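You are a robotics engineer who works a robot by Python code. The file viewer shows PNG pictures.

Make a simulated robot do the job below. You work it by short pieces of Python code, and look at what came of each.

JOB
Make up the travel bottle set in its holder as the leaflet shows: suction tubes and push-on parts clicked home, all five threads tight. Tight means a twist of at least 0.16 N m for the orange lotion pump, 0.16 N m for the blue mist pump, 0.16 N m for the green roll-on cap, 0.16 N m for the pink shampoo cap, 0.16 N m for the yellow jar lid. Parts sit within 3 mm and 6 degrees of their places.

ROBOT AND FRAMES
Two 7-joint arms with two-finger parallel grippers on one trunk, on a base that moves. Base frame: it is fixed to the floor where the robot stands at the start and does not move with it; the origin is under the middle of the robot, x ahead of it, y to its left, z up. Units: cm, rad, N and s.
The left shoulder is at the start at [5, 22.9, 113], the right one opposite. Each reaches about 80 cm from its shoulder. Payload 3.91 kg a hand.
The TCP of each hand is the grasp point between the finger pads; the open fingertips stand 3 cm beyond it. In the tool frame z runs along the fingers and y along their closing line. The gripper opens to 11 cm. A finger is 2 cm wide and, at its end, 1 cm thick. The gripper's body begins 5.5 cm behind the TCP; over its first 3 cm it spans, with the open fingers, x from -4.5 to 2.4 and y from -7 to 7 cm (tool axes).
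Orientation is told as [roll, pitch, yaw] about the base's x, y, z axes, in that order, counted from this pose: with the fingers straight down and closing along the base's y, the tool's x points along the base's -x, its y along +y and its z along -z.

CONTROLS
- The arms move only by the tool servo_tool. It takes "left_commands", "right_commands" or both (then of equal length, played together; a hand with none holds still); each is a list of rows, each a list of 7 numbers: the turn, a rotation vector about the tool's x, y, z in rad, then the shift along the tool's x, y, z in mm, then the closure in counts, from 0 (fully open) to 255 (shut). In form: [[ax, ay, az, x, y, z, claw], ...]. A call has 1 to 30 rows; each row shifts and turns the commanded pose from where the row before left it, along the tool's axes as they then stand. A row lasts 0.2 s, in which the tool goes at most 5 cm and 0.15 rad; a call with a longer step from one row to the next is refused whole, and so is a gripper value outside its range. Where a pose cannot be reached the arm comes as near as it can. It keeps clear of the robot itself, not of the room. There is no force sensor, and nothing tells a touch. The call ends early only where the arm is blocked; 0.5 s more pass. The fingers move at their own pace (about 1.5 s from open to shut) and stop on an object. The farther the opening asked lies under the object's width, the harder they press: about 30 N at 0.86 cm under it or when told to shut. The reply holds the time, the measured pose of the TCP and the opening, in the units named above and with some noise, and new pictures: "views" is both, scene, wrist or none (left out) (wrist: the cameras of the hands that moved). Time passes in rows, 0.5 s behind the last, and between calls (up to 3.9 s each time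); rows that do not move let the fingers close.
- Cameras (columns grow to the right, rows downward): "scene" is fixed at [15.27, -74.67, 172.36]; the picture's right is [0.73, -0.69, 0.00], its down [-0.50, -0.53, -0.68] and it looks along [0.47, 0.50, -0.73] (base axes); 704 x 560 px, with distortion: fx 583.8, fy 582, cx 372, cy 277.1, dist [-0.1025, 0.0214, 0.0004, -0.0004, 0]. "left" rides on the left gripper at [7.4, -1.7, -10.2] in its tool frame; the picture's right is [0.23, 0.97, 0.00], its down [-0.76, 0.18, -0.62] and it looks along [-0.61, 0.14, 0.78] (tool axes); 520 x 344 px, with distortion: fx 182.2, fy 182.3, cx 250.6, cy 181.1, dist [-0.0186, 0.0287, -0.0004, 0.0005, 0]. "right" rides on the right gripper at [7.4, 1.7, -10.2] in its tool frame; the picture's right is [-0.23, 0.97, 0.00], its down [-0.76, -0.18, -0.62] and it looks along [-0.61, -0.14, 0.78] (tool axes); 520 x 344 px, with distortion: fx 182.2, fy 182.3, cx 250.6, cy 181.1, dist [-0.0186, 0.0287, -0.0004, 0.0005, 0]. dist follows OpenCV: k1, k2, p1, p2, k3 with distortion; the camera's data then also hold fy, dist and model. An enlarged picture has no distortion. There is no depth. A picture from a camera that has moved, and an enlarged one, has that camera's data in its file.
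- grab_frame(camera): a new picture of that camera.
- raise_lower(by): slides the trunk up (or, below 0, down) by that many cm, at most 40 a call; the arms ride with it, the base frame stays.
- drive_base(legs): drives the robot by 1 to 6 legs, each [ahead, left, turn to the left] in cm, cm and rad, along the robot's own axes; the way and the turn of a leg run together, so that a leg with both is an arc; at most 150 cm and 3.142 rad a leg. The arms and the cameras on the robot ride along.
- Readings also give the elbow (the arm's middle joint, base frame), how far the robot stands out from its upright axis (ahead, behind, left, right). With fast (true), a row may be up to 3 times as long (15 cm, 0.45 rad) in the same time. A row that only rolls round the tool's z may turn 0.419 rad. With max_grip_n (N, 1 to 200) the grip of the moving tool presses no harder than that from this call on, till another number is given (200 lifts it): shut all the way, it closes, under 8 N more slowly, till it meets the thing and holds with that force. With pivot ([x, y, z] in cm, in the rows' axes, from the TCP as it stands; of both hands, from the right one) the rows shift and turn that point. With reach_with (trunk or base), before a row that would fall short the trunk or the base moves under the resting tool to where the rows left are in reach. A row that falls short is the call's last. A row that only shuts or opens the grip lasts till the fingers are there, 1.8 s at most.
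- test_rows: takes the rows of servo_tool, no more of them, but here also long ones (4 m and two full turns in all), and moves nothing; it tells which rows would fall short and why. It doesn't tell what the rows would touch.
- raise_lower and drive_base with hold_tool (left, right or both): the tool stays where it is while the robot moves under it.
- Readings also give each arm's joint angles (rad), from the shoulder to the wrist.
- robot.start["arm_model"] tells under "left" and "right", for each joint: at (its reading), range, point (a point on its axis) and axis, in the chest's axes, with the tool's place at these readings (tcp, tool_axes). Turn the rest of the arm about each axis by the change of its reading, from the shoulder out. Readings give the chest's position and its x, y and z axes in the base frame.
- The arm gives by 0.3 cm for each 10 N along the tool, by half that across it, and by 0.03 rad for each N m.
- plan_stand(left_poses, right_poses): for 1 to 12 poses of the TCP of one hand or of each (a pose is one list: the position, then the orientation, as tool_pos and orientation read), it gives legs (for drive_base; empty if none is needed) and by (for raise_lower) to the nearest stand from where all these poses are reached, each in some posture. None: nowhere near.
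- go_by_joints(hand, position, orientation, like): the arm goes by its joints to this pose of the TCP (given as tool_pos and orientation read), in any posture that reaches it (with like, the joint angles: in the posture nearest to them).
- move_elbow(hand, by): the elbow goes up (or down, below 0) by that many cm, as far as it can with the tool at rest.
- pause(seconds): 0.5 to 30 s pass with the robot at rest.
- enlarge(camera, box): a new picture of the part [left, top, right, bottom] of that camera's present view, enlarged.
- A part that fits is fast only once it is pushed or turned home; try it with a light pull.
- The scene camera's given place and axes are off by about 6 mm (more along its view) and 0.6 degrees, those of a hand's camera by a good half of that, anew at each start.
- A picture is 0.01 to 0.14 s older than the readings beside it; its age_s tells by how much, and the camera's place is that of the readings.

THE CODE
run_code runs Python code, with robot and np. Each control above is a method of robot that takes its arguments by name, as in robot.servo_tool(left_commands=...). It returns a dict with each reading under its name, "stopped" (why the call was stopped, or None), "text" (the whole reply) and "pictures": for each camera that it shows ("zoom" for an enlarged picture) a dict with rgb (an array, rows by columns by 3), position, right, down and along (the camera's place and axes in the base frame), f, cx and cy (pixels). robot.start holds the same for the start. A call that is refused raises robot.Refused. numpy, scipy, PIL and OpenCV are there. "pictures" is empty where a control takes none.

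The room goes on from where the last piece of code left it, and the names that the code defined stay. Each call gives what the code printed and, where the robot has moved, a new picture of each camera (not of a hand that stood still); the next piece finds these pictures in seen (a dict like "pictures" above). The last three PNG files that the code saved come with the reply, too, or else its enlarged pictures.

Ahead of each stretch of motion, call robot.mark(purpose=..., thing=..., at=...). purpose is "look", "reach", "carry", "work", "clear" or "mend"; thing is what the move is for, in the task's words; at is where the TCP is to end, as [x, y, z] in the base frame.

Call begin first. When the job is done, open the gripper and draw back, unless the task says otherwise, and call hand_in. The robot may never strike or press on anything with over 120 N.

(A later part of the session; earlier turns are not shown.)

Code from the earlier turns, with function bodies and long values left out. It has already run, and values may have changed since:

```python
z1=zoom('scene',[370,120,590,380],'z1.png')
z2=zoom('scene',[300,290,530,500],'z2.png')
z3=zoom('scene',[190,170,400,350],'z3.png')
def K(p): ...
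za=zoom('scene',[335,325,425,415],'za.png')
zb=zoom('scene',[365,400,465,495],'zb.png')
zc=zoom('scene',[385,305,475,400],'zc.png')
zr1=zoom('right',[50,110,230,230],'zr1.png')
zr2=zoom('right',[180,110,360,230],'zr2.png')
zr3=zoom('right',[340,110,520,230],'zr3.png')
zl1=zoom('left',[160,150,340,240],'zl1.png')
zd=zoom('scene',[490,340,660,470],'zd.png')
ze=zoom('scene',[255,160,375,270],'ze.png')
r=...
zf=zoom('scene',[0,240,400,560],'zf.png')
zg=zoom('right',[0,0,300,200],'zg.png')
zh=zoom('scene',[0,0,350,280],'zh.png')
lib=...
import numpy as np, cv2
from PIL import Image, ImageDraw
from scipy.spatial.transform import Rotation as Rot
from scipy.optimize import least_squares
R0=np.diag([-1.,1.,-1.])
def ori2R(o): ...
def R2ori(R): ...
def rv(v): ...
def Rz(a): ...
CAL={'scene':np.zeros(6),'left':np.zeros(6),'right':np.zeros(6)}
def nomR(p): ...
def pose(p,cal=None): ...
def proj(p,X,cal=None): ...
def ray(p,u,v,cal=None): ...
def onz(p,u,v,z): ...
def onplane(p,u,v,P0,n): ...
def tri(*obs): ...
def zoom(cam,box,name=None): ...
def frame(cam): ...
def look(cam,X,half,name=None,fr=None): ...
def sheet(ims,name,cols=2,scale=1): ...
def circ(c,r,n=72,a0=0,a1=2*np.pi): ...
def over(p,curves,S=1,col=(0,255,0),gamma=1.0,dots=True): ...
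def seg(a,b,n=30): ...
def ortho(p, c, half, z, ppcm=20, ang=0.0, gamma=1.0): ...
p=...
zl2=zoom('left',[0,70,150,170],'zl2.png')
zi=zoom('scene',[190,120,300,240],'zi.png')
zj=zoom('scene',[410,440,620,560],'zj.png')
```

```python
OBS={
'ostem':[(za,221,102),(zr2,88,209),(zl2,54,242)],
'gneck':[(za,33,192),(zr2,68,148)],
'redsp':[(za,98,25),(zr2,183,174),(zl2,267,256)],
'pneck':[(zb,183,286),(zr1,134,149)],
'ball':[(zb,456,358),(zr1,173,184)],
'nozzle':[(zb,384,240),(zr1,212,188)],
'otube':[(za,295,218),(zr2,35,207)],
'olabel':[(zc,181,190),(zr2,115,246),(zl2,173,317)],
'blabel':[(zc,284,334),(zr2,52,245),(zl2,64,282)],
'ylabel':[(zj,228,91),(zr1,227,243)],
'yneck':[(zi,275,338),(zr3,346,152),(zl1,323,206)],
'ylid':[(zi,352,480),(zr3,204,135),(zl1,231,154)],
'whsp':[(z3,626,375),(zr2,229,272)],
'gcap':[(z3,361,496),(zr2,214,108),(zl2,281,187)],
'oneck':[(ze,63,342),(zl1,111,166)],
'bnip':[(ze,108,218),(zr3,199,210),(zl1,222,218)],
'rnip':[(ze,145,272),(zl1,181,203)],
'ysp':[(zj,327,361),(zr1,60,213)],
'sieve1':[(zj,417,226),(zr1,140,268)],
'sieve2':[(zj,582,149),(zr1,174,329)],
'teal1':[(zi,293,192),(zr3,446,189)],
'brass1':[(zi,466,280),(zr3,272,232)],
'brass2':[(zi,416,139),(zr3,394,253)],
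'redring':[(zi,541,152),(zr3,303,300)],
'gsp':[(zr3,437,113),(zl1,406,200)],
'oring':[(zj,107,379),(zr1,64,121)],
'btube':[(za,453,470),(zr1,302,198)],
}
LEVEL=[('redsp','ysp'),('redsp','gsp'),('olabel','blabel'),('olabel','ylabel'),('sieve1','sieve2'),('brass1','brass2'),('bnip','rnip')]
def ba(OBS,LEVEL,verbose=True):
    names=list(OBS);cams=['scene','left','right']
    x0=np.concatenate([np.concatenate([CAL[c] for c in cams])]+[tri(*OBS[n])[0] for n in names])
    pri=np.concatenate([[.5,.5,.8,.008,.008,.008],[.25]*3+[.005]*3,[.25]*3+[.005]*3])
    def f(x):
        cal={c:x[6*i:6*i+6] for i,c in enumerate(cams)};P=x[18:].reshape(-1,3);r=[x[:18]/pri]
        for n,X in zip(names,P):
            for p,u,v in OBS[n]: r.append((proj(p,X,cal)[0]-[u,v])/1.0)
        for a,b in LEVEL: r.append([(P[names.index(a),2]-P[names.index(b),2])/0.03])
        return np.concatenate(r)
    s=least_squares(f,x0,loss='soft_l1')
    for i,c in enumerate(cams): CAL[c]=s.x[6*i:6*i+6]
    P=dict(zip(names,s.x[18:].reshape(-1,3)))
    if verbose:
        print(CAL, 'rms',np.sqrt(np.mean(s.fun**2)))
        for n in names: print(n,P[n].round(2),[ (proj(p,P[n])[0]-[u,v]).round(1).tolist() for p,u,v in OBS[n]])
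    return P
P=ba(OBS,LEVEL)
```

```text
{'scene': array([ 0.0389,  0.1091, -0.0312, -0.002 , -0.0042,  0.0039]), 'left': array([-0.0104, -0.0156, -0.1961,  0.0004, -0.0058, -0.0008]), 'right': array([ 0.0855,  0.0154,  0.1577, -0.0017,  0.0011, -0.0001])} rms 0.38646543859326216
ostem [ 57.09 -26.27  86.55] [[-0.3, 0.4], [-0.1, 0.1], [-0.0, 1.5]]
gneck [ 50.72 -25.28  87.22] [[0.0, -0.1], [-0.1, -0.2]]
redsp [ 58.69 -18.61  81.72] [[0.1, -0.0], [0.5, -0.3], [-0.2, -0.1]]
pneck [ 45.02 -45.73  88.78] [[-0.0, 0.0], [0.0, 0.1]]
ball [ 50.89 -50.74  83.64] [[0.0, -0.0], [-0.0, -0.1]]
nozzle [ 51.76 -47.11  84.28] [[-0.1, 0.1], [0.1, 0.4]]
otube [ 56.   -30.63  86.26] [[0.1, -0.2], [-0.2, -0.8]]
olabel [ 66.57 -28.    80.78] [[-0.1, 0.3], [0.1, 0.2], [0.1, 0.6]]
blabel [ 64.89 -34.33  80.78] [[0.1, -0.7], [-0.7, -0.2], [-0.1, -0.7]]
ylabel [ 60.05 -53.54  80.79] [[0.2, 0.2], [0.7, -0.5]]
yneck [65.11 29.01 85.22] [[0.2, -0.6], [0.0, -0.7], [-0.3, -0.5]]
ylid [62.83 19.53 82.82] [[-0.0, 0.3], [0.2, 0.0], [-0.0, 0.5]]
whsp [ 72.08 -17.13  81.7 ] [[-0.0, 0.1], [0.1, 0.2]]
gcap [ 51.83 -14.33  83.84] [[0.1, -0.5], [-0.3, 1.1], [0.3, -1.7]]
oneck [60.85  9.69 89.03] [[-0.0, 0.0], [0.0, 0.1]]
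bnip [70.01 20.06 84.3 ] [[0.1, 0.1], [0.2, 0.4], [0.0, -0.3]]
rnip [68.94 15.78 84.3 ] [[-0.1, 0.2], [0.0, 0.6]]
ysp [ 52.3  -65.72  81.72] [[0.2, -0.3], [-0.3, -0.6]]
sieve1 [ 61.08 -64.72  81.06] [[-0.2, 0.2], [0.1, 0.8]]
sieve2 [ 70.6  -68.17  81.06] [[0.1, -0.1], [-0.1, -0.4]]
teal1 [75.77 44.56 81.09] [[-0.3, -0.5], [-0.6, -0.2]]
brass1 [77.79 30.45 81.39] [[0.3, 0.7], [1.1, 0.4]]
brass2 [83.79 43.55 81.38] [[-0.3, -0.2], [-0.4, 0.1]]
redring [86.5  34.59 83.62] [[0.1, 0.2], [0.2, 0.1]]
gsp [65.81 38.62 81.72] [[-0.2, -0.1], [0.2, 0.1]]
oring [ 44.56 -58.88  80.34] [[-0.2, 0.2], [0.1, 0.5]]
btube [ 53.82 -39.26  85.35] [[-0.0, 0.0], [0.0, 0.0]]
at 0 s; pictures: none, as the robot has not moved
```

```python
np.set_printoptions(precision=2,suppress=True,linewidth=160)
TZ=80.0
d=P['olabel']-P['ylabel']; ang=np.arctan2(d[1],d[0])-np.pi/2
print('ang',ang,np.degrees(ang),np.linalg.norm(d)/4)
RT=Rz(ang)
def uv(X): return RT.T@np.array(X,float)
def xy(u,v,z=0.): return RT@np.array([u,v,z])
for n in P: print(n,uv(P[n]))
print('edge',uv(onz(z2,33,260,80)),uv(onz(z2,200,560,80)),uv(onz(zh,248,110,80)),uv(onz(zf,700,550,80)))
print('right end',uv(onz(zj,262,560,80)),uv(onz(zj,700,268,80)))
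print('leg',uv(onz(zg,276,143,0)),uv(onz(zg,252,138,0)))
A=onz(z1,125,268,80);B=onz(z1,360,555,80);print('leaflet bottom',uv(A),uv(B))
n=RT[:,1]
print('leaflet top',uv(onplane(z1,260,16,A,n)),uv(onplane(z1,563,285,B,n)))
A2=onz(ze,597,320,80);print('leaflet2 bottom right',uv(A2))
print('blue bottle neck',uv(onz(ze,568,376,88.3)),'bottom',uv(onz(ze,570,543,80)))
print('head',uv(onz(ze,447,373,82)),'button',uv(onz(ze,169,157,81.5)))
print('overcap',uv(onz(zd,113,172,83.3)),'pinkcap',uv(onz(zd,585,418,83)))
print('innerlid',uv(onz(zb,22,128,81.5)))
print('glass top',uv(onz(ze,227,205,95)),'bottom',uv(onz(ze,256,408,81)))
full=zoom('scene',[0,0,704,560])
Image.fromarray(ortho(full,xy(60,0),(55,75),80,ppcm=10,ang=ang)).save('map.png')
for z in (0,20,30,40,50,60): print(z,'knee',onz(zf,385,500,z),onz(zf,282,345,z))
```

```text
ang -0.2498083103902904 -14.31296187265771 6.591667879505617
ostem [ 61.82 -11.34  86.55]
gneck [ 55.4  -11.96  87.22]
redsp [61.47 -3.52 81.72]
pneck [ 54.93 -33.18  88.78]
ball [ 61.85 -36.59  83.64]
nozzle [ 61.8  -32.85  84.28]
otube [ 61.83 -15.83  86.26]
olabel [ 71.42 -10.67  80.78]
blabel [ 71.36 -17.23  80.78]
ylabel [ 71.42 -37.04  80.79]
yneck [55.92 44.21 85.22]
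ylid [56.06 34.45 82.82]
whsp [74.08  1.22 81.7 ]
gcap [53.76 -1.07 83.84]
oneck [56.57 24.44 89.03]
bnip [62.88 36.74 84.3 ]
rnip [62.9  32.33 84.3 ]
ysp [ 66.92 -50.75  81.72]
sieve1 [ 75.19 -47.61  81.06]
sieve2 [ 85.26 -48.6   81.06]
teal1 [62.4  61.91 81.09]
brass1 [67.85 48.74 81.39]
brass2 [70.43 62.91 81.38]
redring [75.27 54.9  83.62]
gsp [54.22 53.69 81.72]
oring [ 57.73 -46.04  80.34]
btube [ 61.86 -24.74  85.35]
edge [ 48.49 -10.76  80.  ] [ 48.76 -35.14  80.  ] [ 49.29 152.7   80.  ] [ 49.35 -46.81  80.  ]
right end [ 59.52 -55.9   80.  ] [ 86.54 -55.88  80.  ]
leg [ 57.58 -52.31   0.  ] [ 56.22 -59.95   0.  ]
leaflet bottom [80.58 16.01 80.  ] [ 80.69 -26.01  80.  ]
leaflet top [ 95.58  16.01 106.51] [ 95.42 -26.01 106.1 ]
leaflet2 bottom right [81.52 23.64 80.  ]
blue bottle neck [74.44 12.84 88.3 ] bottom [73.55 11.4  80.  ]
head [72.87 21.81 82.  ] button [68.19 42.98 81.5 ]
overcap [ 83.81 -30.92  83.3 ] pinkcap [ 93.56 -50.12  83.  ]
innerlid [ 55.14 -23.29  81.5 ]
glass top [63.84 22.31 95.  ] bottom [64.77 24.96 81.  ]
0 knee [20.77  0.35  0.  ] [22.09 38.73  0.  ]
20 knee [20.13 -8.37 20.  ] [21.3  25.56 20.  ]
30 knee [ 19.81 -12.73  30.  ] [20.9  18.97 30.  ]
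40 knee [ 19.49 -17.09  40.  ] [20.5  12.38 40.  ]
50 knee [ 19.17 -21.45  50.  ] [20.1  5.8 50. ]
60 knee [ 18.84 -25.81  60.  ] [19.7  -0.79 60.  ]
at 0 s; pictures: map.png
```

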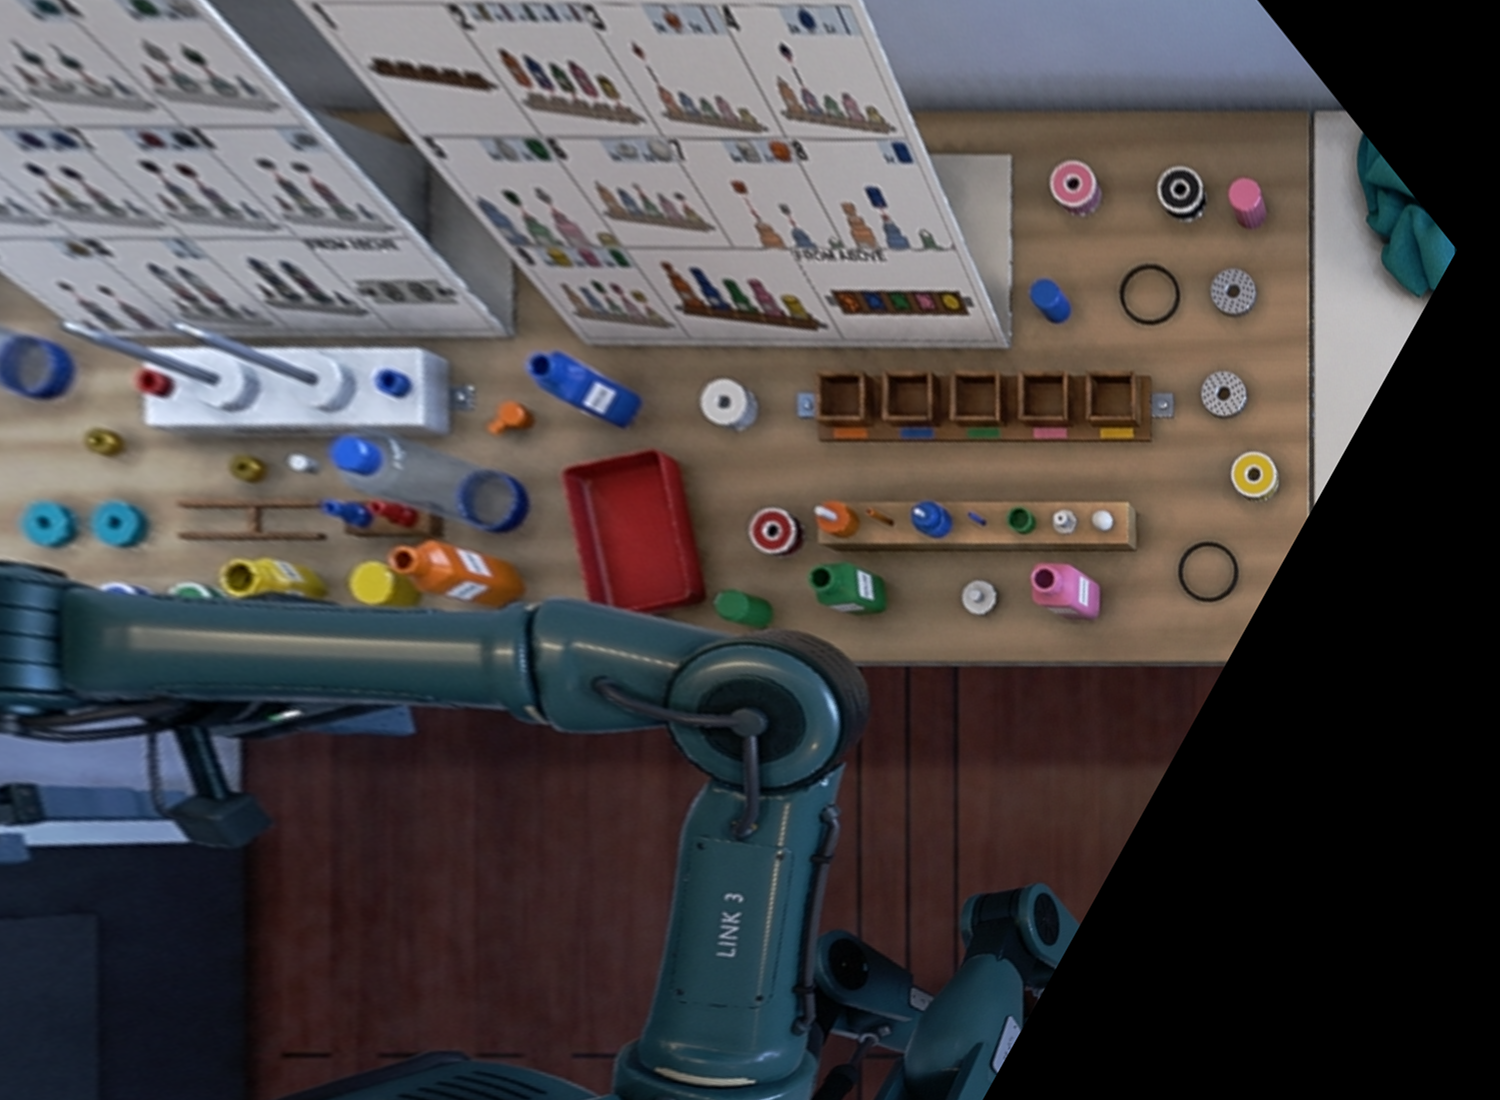

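```python
fs=frame('scene')
ITEM={'obottle':(56.6,24.4,84.5),'bbottle':(74.4,12.8,84),'gbottle':(55.4,-12,83.6),'pbottle':(54.9,-33.2,84.4),'yjar':(55.9,44.2,82.6),
'ylid':(56.1,34.5,81.5),'head':(72.9,21.8,81),'button':(68.2,43,80.7),'gcap':(53.8,-1.1,82),'overcap':(83.8,-30.9,81.6),'pcap':(93.6,-50.1,81.5),
'inner':(55.1,-23.3,80.7),'opump':(61.8,-11.3,84),'otube':(61.8,-15.8,84),'bpump':(61.8,-20.3,84),'btube':(61.8,-24.7,84),'housing':(61.8,-28.6,83),'nozzle':(61.8,-32.8,83),'ball':(61.8,-36.6,83),
'pk0':(75.2,-10.7,82),'pk1':(75.2,-17.3,82),'pk2':(75.2,-23.9,82),'pk3':(75.2,-30.5,82),'pk4':(75.2,-37,82),'glass':(64.8,25,87),'redsp':(61.5,-3.5,81.7),'whsp':(74.1,1.2,81.7)}
S0={}
for n,c in ITEM.items():
    S0[n]=look('scene',xy(*c),9 if n=='glass' else 5,fr=fs)
def crop(p,X,half,out=440,gamma=0.8,curves=(),col=(0,255,0)):
    R,t=pose(p); X=np.array(X,float); d=(X-t)@R[:,2]; u,v=proj(p,X)[0]; h=half*p['f']/d
    s=out/(2*h); M=np.array([[s,0,(out-1)/2-s*u],[0,s,(out-1)/2-s*v]])
    q=dict(p); q['rgb']=cv2.warpAffine(p['rgb'],M,(out,out),flags=cv2.INTER_CUBIC)
    q['f']=p['f']*s;q['cx']=s*p['cx']+M[0,2];q['cy']=s*p['cy']+M[1,2]
    q['show']=over(q,curves,gamma=gamma,col=col); return q
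sheet([crop(S0[n],xy(*ITEM[n]),3,500)['show'] for n in ['ylid','head','button','gcap','overcap','pcap']],'a.png',3)
sheet([crop(S0[n],xy(*ITEM[n]),3,500)['show'] for n in ['inner','opump','bpump','housing','nozzle','pk4']],'b.png',3)
sheet([crop(S0[n],xy(*ITEM[n]),6,500)['show'] for n in ['obottle','bbottle','gbottle','pbottle','yjar']]+[crop(S0['glass'],xy(*ITEM['glass']),9,500)['show']],'c.png',3)
print(S0['opump']['f'])
```

```text
3407.4
at 0 s; pictures: a.png, b.png, c.png
```

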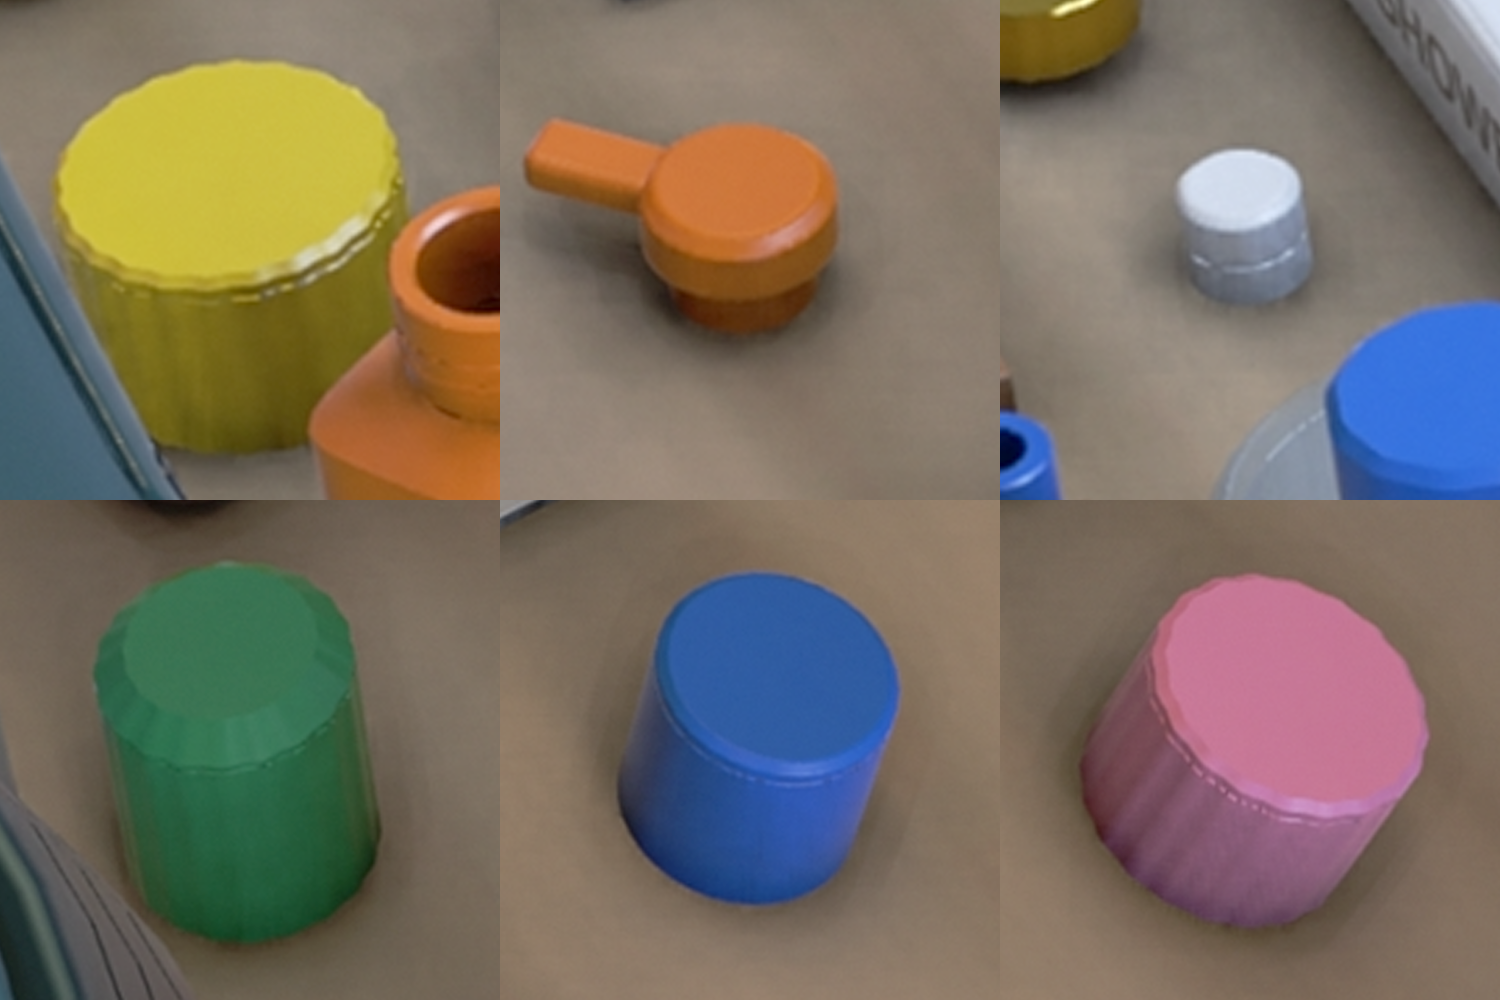

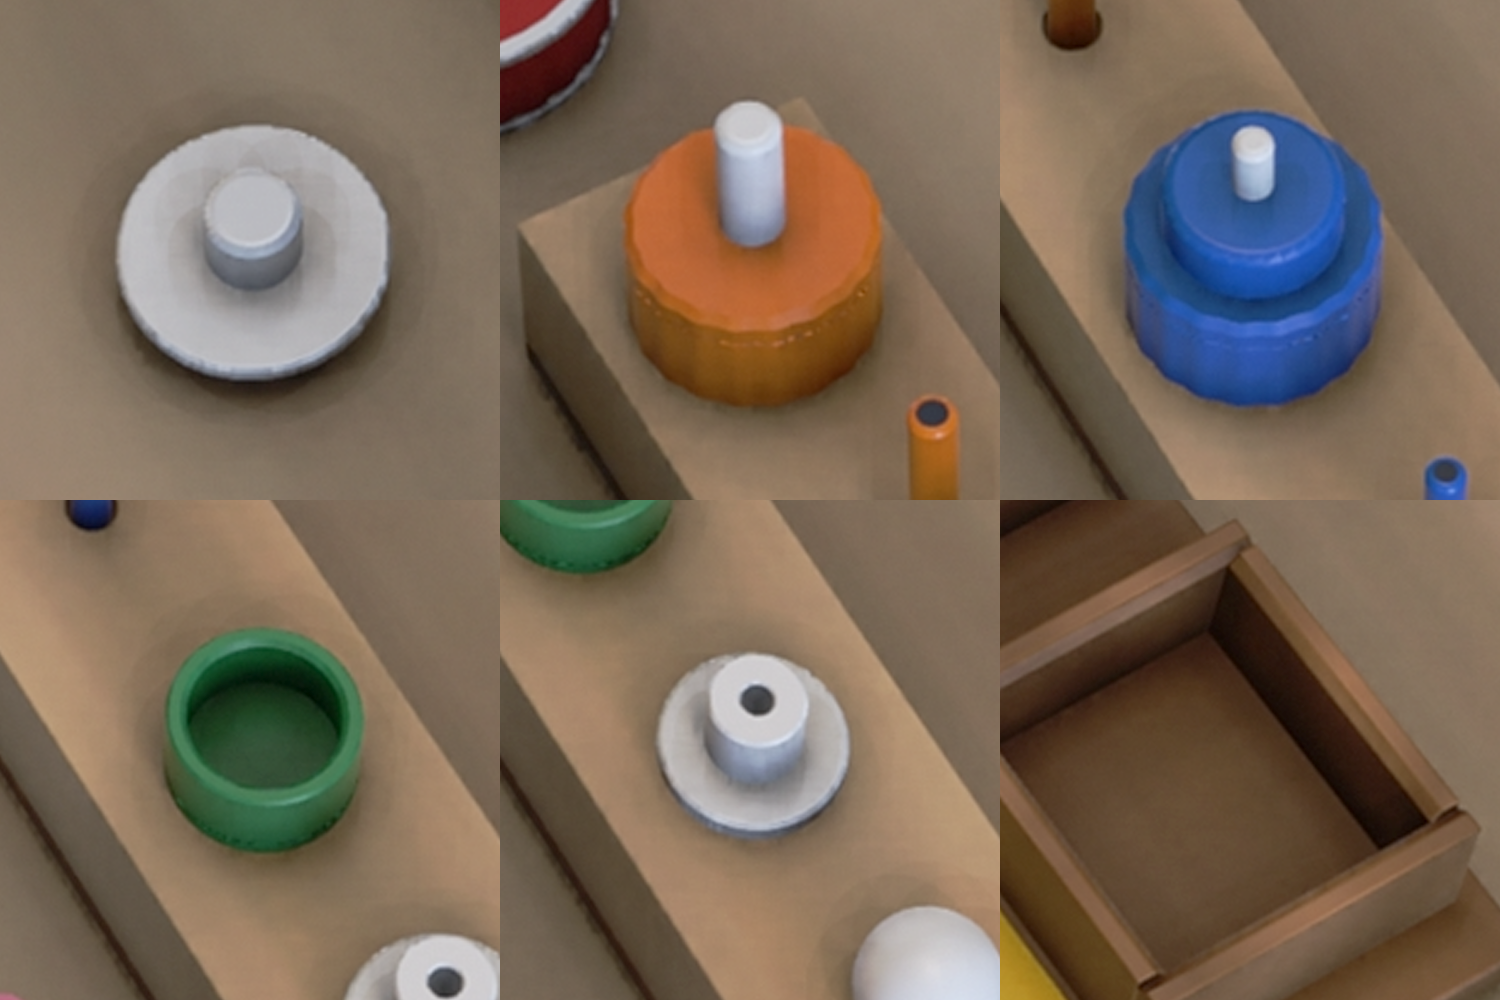

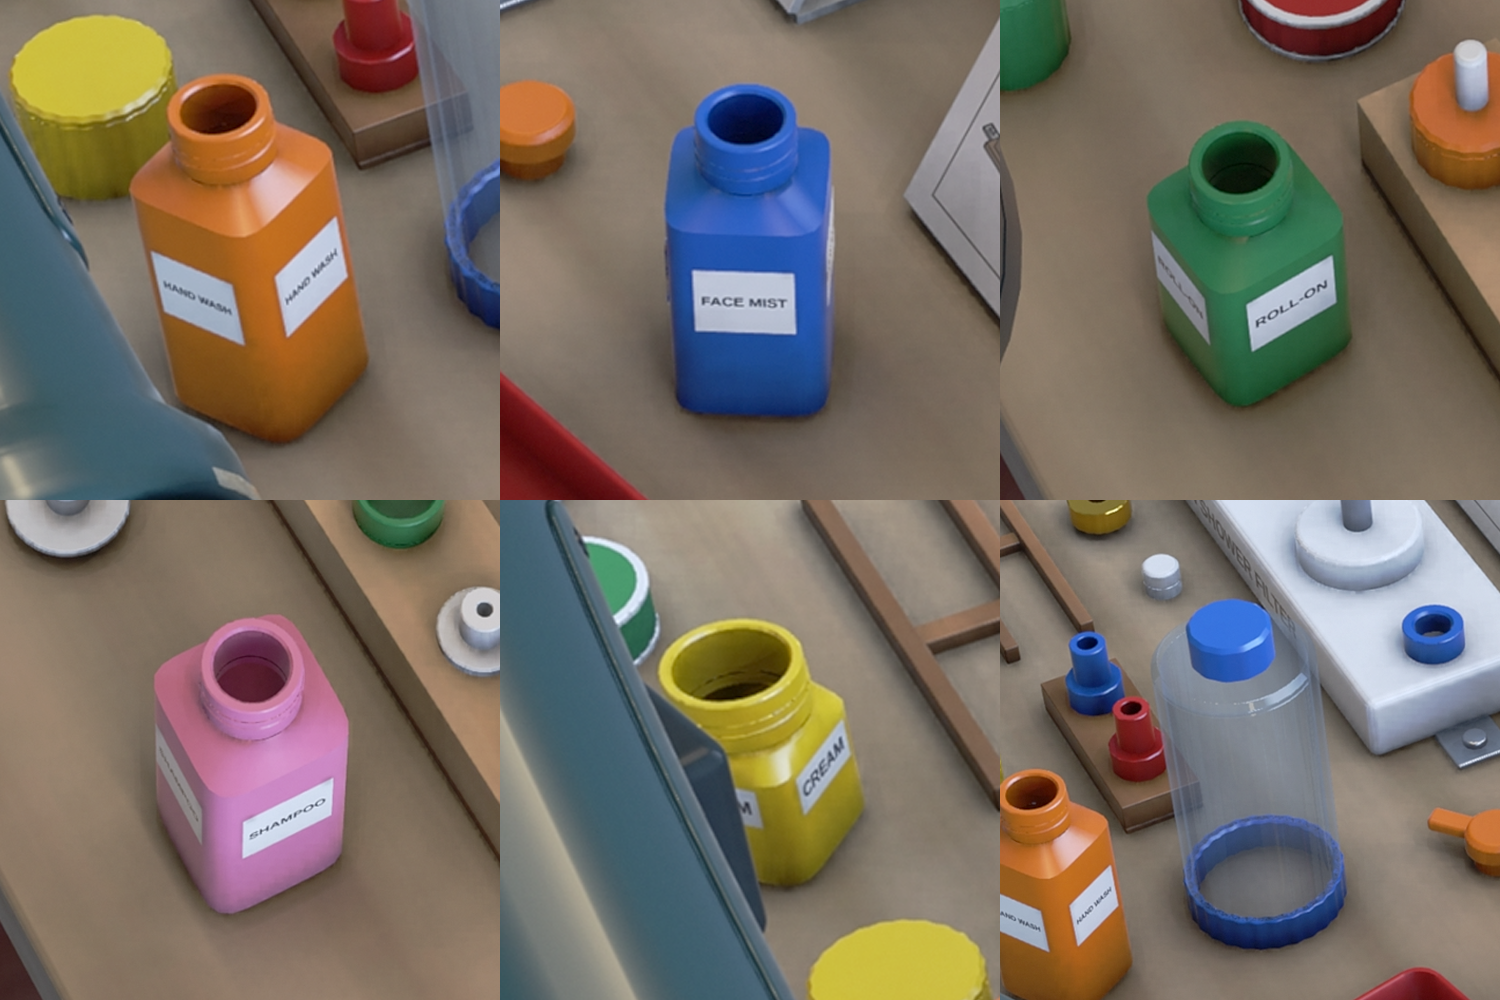

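```python
lib2=r'''
def ring(c,r,z,cam=None,part='all',n=48,lim=0.15):
    a=np.linspace(0,2*np.pi,n,endpoint=False)+0.01
    N=np.stack([np.cos(a),np.sin(a),0*a],1)
    Pn=np.array([c[0],c[1],z])+r*N; T=np.stack([-np.sin(a),np.cos(a),0*a],1)
    m=np.ones(n,bool)
    if part!='all':
        d=cam-Pn; d[:,2]=0; d/=np.linalg.norm(d,axis=1)[:,None]; s=(d*N).sum(1)
        m=s>lim if part=='near' else s<-lim
    return Pn,T,m
def sides(c,r,z0,z1,cam,n=8):
    d=cam[:2]-np.array(c[:2]);L=np.linalg.norm(d);a=np.arctan2(d[1],d[0]);b=np.arccos(min(r/L,1))
    Ps=[]
    for s in(-1,1):
        for z in np.linspace(z0,z1,n): Ps.append([c[0]+r*np.cos(a+s*b),c[1]+r*np.sin(a+s*b),z])
    return np.array(Ps),np.tile([0,0,1.],(2*n,1)),np.full(2*n,L>r*1.05)
def line(a,b,n=10):
    a=np.array(a,float);b=np.array(b,float);t=(b-a)/np.linalg.norm(b-a)
    return a+np.linspace(.08,.92,n)[:,None]*(b-a),np.tile(t,(n,1)),np.ones(n,bool)
def rsq(c,h,rc,yaw,z,cam,part='all',n=8,lim=0.1):
    Ps=[];Ns=[]
    for k in range(4):
        R=Rz(yaw+k*np.pi/2)
        for s in np.linspace(-1,1,n): Ps.append(R@[h,s*(h-rc),0]);Ns.append(R@[1.,0,0])
        for a in (.4,.785,1.17): Ps.append(R@[h-rc+rc*np.cos(a),h-rc+rc*np.sin(a),0]);Ns.append(R@[np.cos(a),np.sin(a),0])
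    Ps=np.array(Ps)+[c[0],c[1],z];Ns=np.array(Ns);T=np.cross([0,0,1.],Ns);m=np.ones(len(Ps),bool)
    if part!='all':
        d=cam-Ps; d[:,2]=0; d/=np.linalg.norm(d,axis=1)[:,None]; s=(d*Ns).sum(1)
        m=s>lim if part=='near' else s<-lim
    return Ps,T,m
def rsqsides(c,h,rc,yaw,z0,z1,cam,n=10):
    d=np.array(c[:2])-cam[:2];a0=np.arctan2(d[1],d[0]);best={}
    for k in range(4):
        cc=np.array(c[:2])+(Rz(yaw+k*np.pi/2)@[h-rc,h-rc,0])[:2]
        e=cc-cam[:2];L=np.linalg.norm(e);a=(np.arctan2(e[1],e[0])-a0+np.pi)%(2*np.pi)-np.pi;b=np.arcsin(min(rc/L,1))
        for s in(-1,1):
            if s not in best or s*(a+s*b)>best[s][0]:
                best[s]=(s*(a+s*b),cam[:2]+L*np.cos(b)*np.array([np.cos(a0+a+s*b),np.sin(a0+a+s*b)]))
    Ps=[[*best[s][1],z] for s in(-1,1) for z in np.linspace(z0,z1,n)]
    return np.array(Ps),np.tile([0,0,1.],(2*n,1)),np.ones(2*n,bool)
def cat(parts): return tuple(np.concatenate([p[i] for p in parts]) for i in range(3))
def prep(p):
    if '_lab' not in p:
        im=cv2.cvtColor(p['rgb'].astype(np.float32)/255,cv2.COLOR_RGB2Lab)
        p['_lab']=cv2.GaussianBlur(im,(0,0),0.8)
    return p['_lab']
def findedges(p,Pn,T,w):
    uv=proj(p,Pn);t=proj(p,Pn+0.01*T)-uv;t/=np.linalg.norm(t,axis=1)[:,None]+1e-12;n=np.stack([-t[:,1],t[:,0]],1)
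    s=np.arange(-w-1,w+1.01,0.5);im=prep(p);prof=0
    for k in(-2,-1,0,1,2):
        q=(uv[:,None]+s[None,:,None]*n[:,None]+k*t[:,None]).astype(np.float32)
        prof=prof+cv2.remap(im,q[...,0],q[...,1],cv2.INTER_LINEAR,borderMode=cv2.BORDER_REPLICATE)/5
    g=np.linalg.norm(prof[:,2:]-prof[:,:-2],axis=2);s=s[1:-1]
    pk=np.zeros_like(g);pk[:,1:-1]=g[:,1:-1]*((g[:,1:-1]>=g[:,2:])&(g[:,1:-1]>=g[:,:-2]))
    i=np.argmax(pk*np.exp(-0.5*(s/(0.8*w))**2),1);i=np.clip(i,1,len(s)-2);j=np.arange(len(i))
    a,b,c=g[j,i-1],g[j,i],g[j,i+1];off=s[i]+0.5*np.clip(0.5*(a-c)/(a-2*b+c-1e-9),-1,1)
    H,W=im.shape[:2];ok=(uv[:,0]>2)&(uv[:,0]<W-3)&(uv[:,1]>2)&(uv[:,1]<H-3)&(pk[j,i]>0.8)
    if 'mask' in p: ok&=p['mask'][np.clip(uv[:,1].astype(int),0,H-1),np.clip(uv[:,0].astype(int),0,W-1)]
    return uv+off[:,None]*n,n,ok,b
def fit(model,q0,free,views,ws=(8,5,3,2),prior={},quiet=False):
    q=dict(q0)
    for w in ws:
        D=[]
        for p in views:
            cam=pose(p)[1];Pn,T,m=cat(model(q,cam));e,n,ok,st=findedges(p,Pn,T,w);m=m&ok
            D.append((p,cam,e[m],n[m],m,np.sqrt(np.minimum(st[m]/4,1))))
        def f(x):
            qq=dict(q);qq.update(zip(free,x))
            r=[((proj(p,cat(model(qq,cam))[0][m])-e)*n).sum(1)*wt for p,cam,e,n,m,wt in D]
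            return np.concatenate(r+[[(qq[k]-q0[k])/s for k,s in prior.items()]])
        s=least_squares(f,[q[k] for k in free],loss='cauchy',f_scale=max(w/4,0.5),diff_step=None)
        q.update(zip(free,s.x))
    q['_err']=float(np.median(np.abs(s.fun)));q['_n']=len(s.fun);q['_D']=D
    if not quiet: print({k:round(float(v),3) for k,v in q.items() if k in free or k in('_err','_n')})
    return q
def showfit(model,q,p,X=None,half=3,out=500,gamma=0.8):
    Pn,T,m=cat(model(q,pose(p)[1]))
    X=Pn[m].mean(0) if X is None else X
    c=crop(p,X,half,out,gamma);im=c['show']
    for u,v in proj(c,Pn[m]):
        if abs(u)<5e3 and abs(v)<5e3: cv2.circle(im,(int(round(u*8)),int(round(v*8))),8,(0,255,255),-1,cv2.LINE_AA,3)
    return im
def crop(p,X,half,out=440,gamma=0.8,curves=(),col=(0,255,0)):
    R,t=pose(p); X=np.array(X,float); d=(X-t)@R[:,2]; u,v=proj(p,X)[0]; h=half*p['f']/d
    s=out/(2*h); M=np.array([[s,0,(out-1)/2-s*u],[0,s,(out-1)/2-s*v]])
    q={k:v for k,v in p.items() if k not in('_lab','mask')}; q['rgb']=cv2.warpAffine(p['rgb'],M,(out,out),flags=cv2.INTER_CUBIC)
    q['f']=p['f']*s;q['cx']=s*p['cx']+M[0,2];q['cy']=s*p['cy']+M[1,2]
    if 'fy' in p:q['fy']=p['fy']*s
    q['show']=over(q,curves,gamma=gamma,col=col); return q
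def m_bottle(q,cam):
    c=(q['x'],q['y']);z0=q['z0'];zt=z0+q['H']
    return [rsq(c,q['h']-.03,q['rc'],q['yaw'],z0+.03,cam,'near'),rsqsides(c,q['h'],q['rc'],q['yaw'],z0+.4,z0+q['hb']-.3,cam),
      rsq(c,q['h'],q['rc'],q['yaw'],z0+q['hb'],cam,'all'),ring(c,q['ri'],zt),ring(c,q['ro']-.02,zt-.02,cam,'far')]
'''
open('lib2.py','w').write(lib2); exec(lib2)
B={}
ims=[]
for n,key,H,yaw,ri,ro in [('obottle','oneck',9.0,0.22,.92,1.2),('gbottle','gneck',7.2,-0.13,.92,1.2),('pbottle','pneck',8.8,-.2,.92,1.2),('yjar','yneck',5.2,.35,1.45,1.75),('bbottle',None,8.3,-.7,.92,1.2)]:
    c=P[key] if key else onz(ze,568,376,88.3)
    q=dict(x=c[0],y=c[1],z0=80.,H=H,h=1.95,rc=.5,yaw=yaw,hb=H-2.0,ri=ri,ro=ro)
    q=fit(m_bottle,q,['x','y','yaw','hb','H'],[S0[n]],ws=(16,12,8))
    B[n]=fit(m_bottle,q,['x','y','yaw','hb','H','h','rc','ri','ro'],[S0[n]],ws=(6,4,3),prior={'rc':.1})
    ims.append(showfit(m_bottle,B[n],S0[n],half=6))
sheet(ims,'a.png',3)
```

```text
{'x': 60.949, 'y': 9.955, 'H': 8.826, 'yaw': 0.337, 'hb': 6.897, '_err': 1.195, '_n': 154.0}
{'x': 60.921, 'y': 9.881, 'H': 8.858, 'h': 1.901, 'rc': 0.766, 'yaw': 0.295, 'hb': 6.916, 'ri': 0.881, 'ro': 1.246, '_err': 0.255, '_n': 154.0}
{'x': 50.909, 'y': -24.991, 'H': 6.684, 'yaw': -0.278, 'hb': 4.432, '_err': 1.294, '_n': 153.0}
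{'x': 50.892, 'y': -25.032, 'H': 6.714, 'h': 2.011, 'rc': 1.192, 'yaw': -0.162, 'hb': 4.44, 'ri': 0.892, 'ro': 1.245, '_err': 0.29, '_n': 148.0}
{'x': 45.174, 'y': -45.57, 'H': 8.242, 'yaw': -0.35, 'hb': 6.23, '_err': 1.393, '_n': 155.0}
{'x': 45.06, 'y': -45.669, 'H': 8.511, 'h': 1.895, 'rc': 0.732, 'yaw': -0.295, 'hb': 6.583, 'ri': 0.897, 'ro': 1.226, '_err': 0.354, '_n': 156.0}
{'x': 65.188, 'y': 29.272, 'H': 5.05, 'yaw': 0.59, 'hb': 2.852, '_err': 1.42, '_n': 144.0}
{'x': 65.194, 'y': 29.19, 'H': 5.183, 'h': 1.948, 'rc': 0.874, 'yaw': 0.511, 'hb': 2.974, 'ri': 1.551, 'ro': 1.61, '_err': 0.329, '_n': 137.0}
{'x': 75.477, 'y': -5.752, 'H': 8.036, 'yaw': -0.739, 'hb': 5.976, '_err': 1.073, '_n': 148.0}
{'x': 75.393, 'y': -5.845, 'H': 8.075, 'h': 1.902, 'rc': 0.767, 'yaw': -0.797, 'hb': 6.132, 'ri': 0.888, 'ro': 1.247, '_err': 0.287, '_n': 147.0}
at 0 s; pictures: a.png
```

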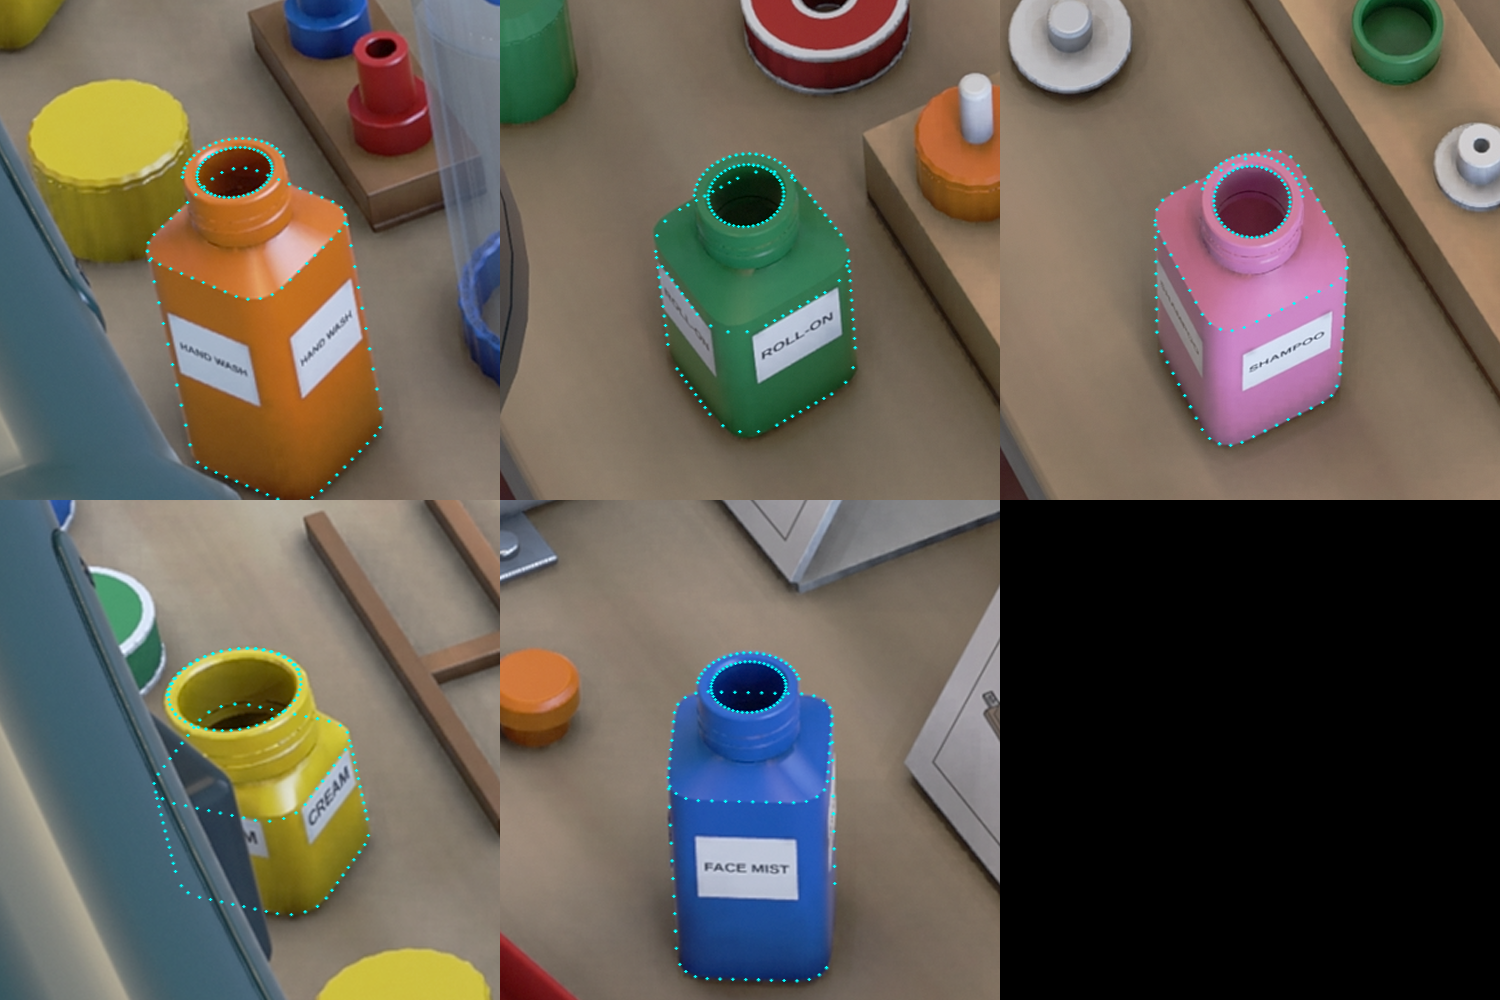

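```python
fr=frame('right');fl=frame('left')
ST0={'left':robot.start,'right':robot.start}
R0v={n:look('right',xy(*ITEM[n]),6,fr=fr) for n in ITEM if n not in('overcap','pcap','button','glass')}
L0v={n:look('left',xy(*ITEM[n]),6,fr=fl) for n in ['obottle','yjar','ylid','gcap','redsp','opump','gbottle','pk0','pk1']}
def toolT(r,h): return ori2R(r[h+'_orientation']),np.array(r[h+'_tool_pos'])
Rr,tr=toolT(robot.start,'right');Rl,tl=toolT(robot.start,'left')
FV0={}
ims=[]
for h,(R,t),f_ in(('right',(Rr,tr),fr),('left',(Rl,tl),fl)):
    for s in(-1,1):
        p=look(h,t+R@[0,s*5.5,0.3],3.6,fr=f_);FV0[h,s]=p
        cs=[seg(t+R@[-1,s*5.5,z],t+R@[1,s*5.5,z],60) for z in(3,0,-2)]+[seg(t+R@[x,s*5.5,-3],t+R@[x,s*5.5,3],150) for x in(-1,1)]+[seg(t+R@[1,s*5.5,3],t+R@[1,s*6.5,3])]
        ims.append(over(p,cs,S=1.5,gamma=.55))
sheet(ims,'a.png',2)
sheet([crop(R0v['yjar'],xy(*ITEM['yjar']),6,500)['show'],crop(L0v['yjar'],xy(*ITEM['yjar']),6,500)['show'],crop(L0v['obottle'],xy(*ITEM['obottle']),6,500)['show'],crop(R0v['gbottle'],xy(*ITEM['gbottle']),6,500)['show'],crop(R0v['pbottle'],xy(*ITEM['pbottle']),6,500)['show'],crop(R0v['pk0'],xy(*ITEM['pk0']),6,500)['show']],'b.png',3)
zk=zoom('scene',[80,150,180,240],'c.png')
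```

```text
at 0 s; pictures: a.png, b.png, c.png
```

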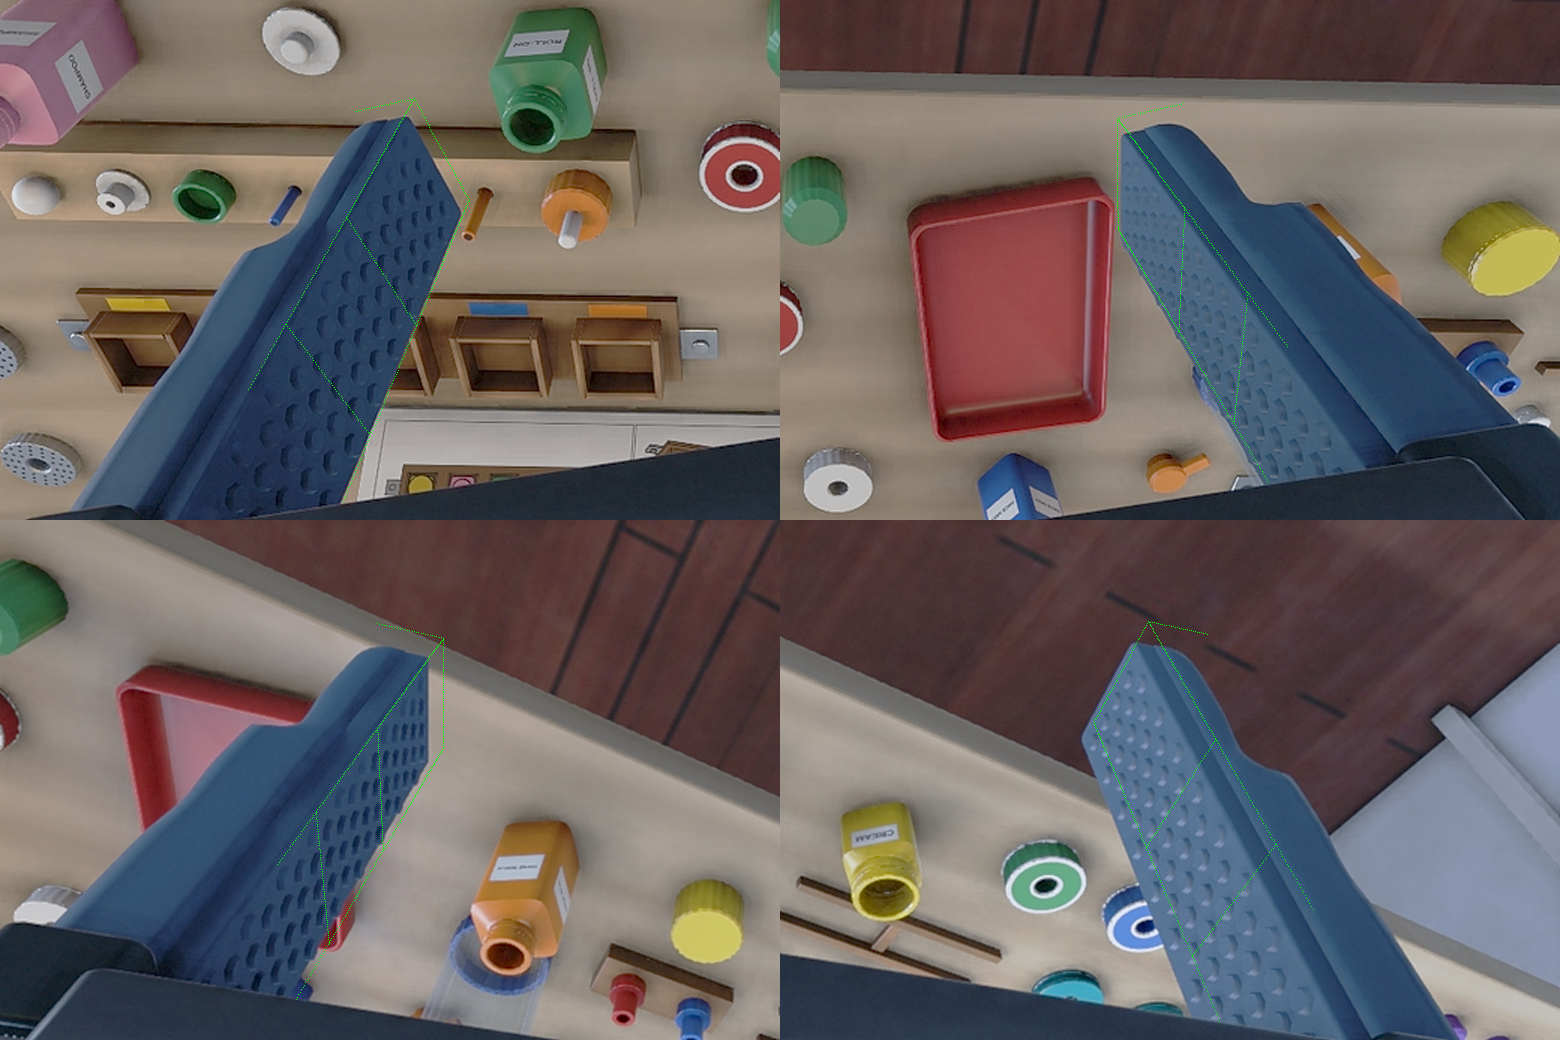

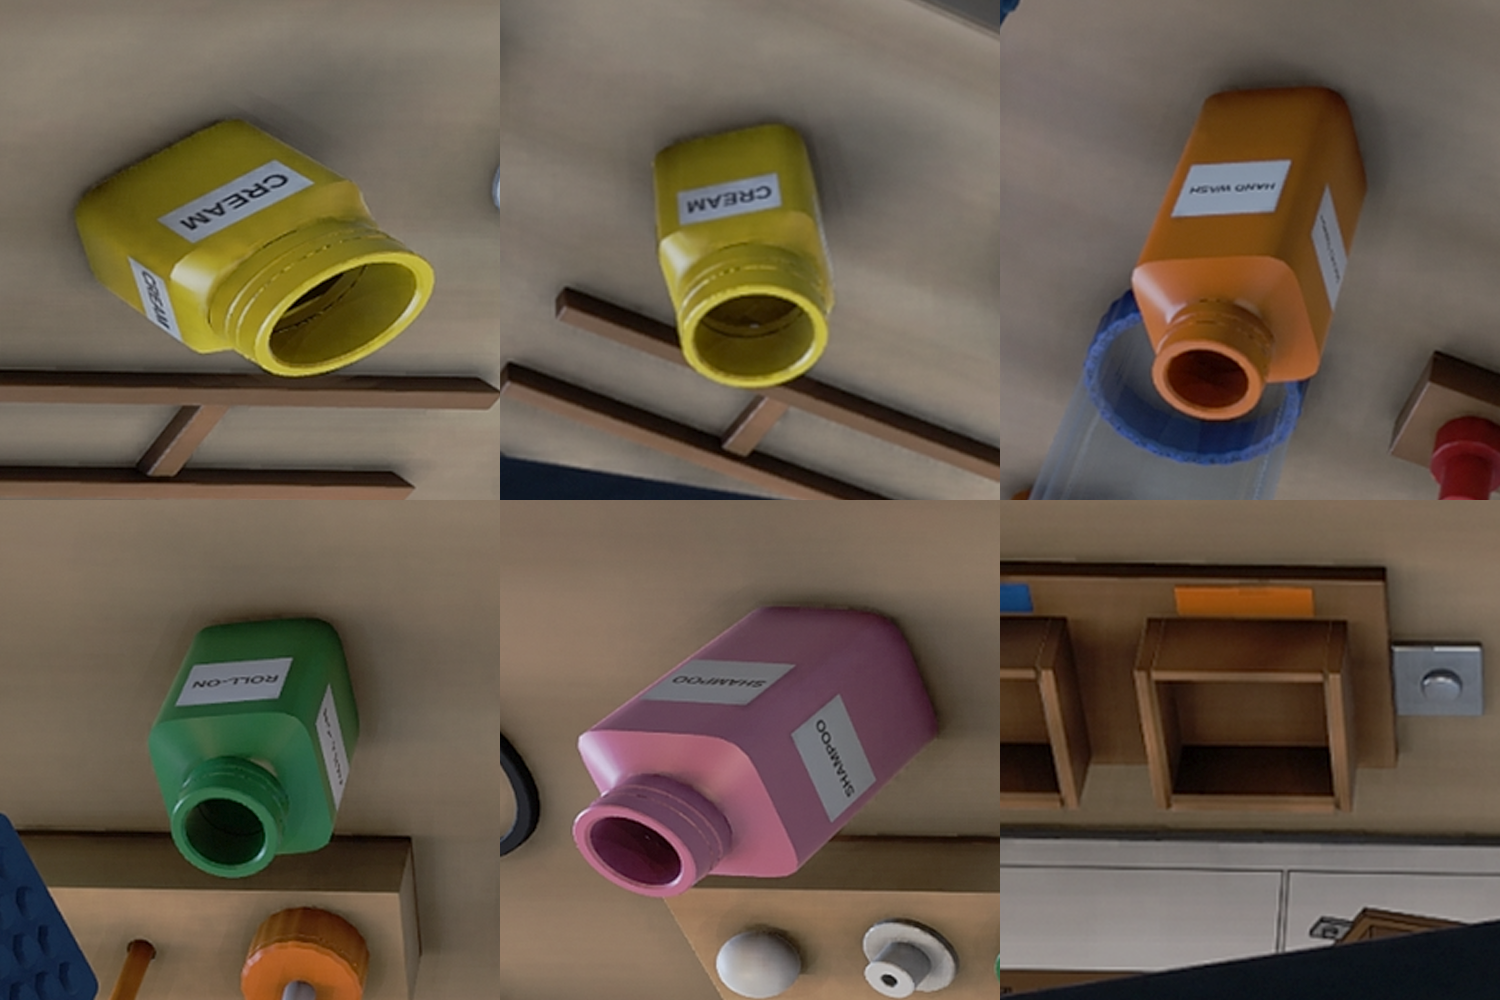

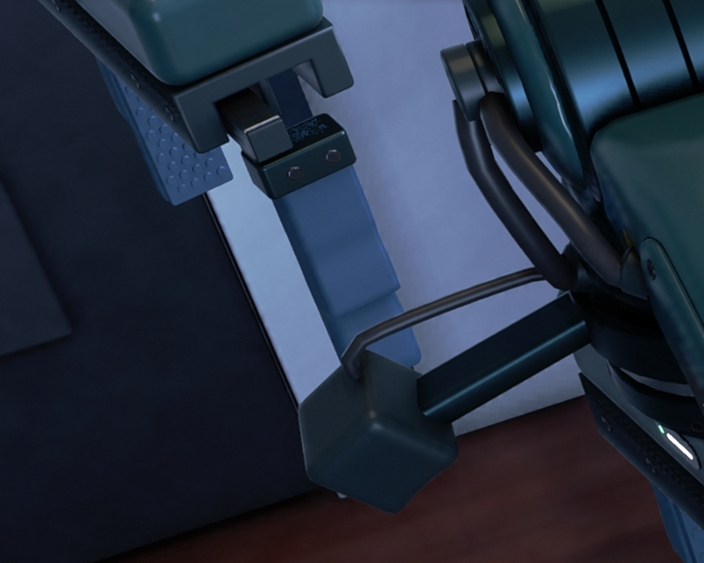

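```python
def padimg(p,R,t,s,half=5.5,ppcm=100,cal=None):
    zs=np.arange(-4.0,3.4,1/ppcm);xs=np.arange(-1.5,1.5,1/ppcm)
    Z,X=np.meshgrid(zs,xs,indexing='ij')
    Pp=np.stack([X.ravel(),np.full(X.size,s*half),Z.ravel()],1)@R.T+t
    uv_=proj(p,Pp,cal).astype(np.float32).reshape(*X.shape,2)
    return cv2.remap(p['rgb'],uv_[...,0],uv_[...,1],cv2.INTER_CUBIC)
ims=[]
for h,(R,t) in(('right',(Rr,tr)),('left',(Rl,tl))):
    for s in(-1,1):
        im=padimg(FV0[h,s],R,t,s).astype(float).mean(2)
        im=np.clip((im-np.median(im[200:600,80:220]))*6+128,0,255).astype(np.uint8)
        im=np.dstack([im]*3)
        for z in range(-4,4): im[int((z+4)*100),::6]=(255,0,0)
        for x in(50,150,250): im[::6,x]=(255,0,0)
        ims.append(im)
sheet(ims,'a.png',4,1.3)
print(FV0['right',1]['f'])
```

```text
576.7
at 0 s; pictures: a.png
```

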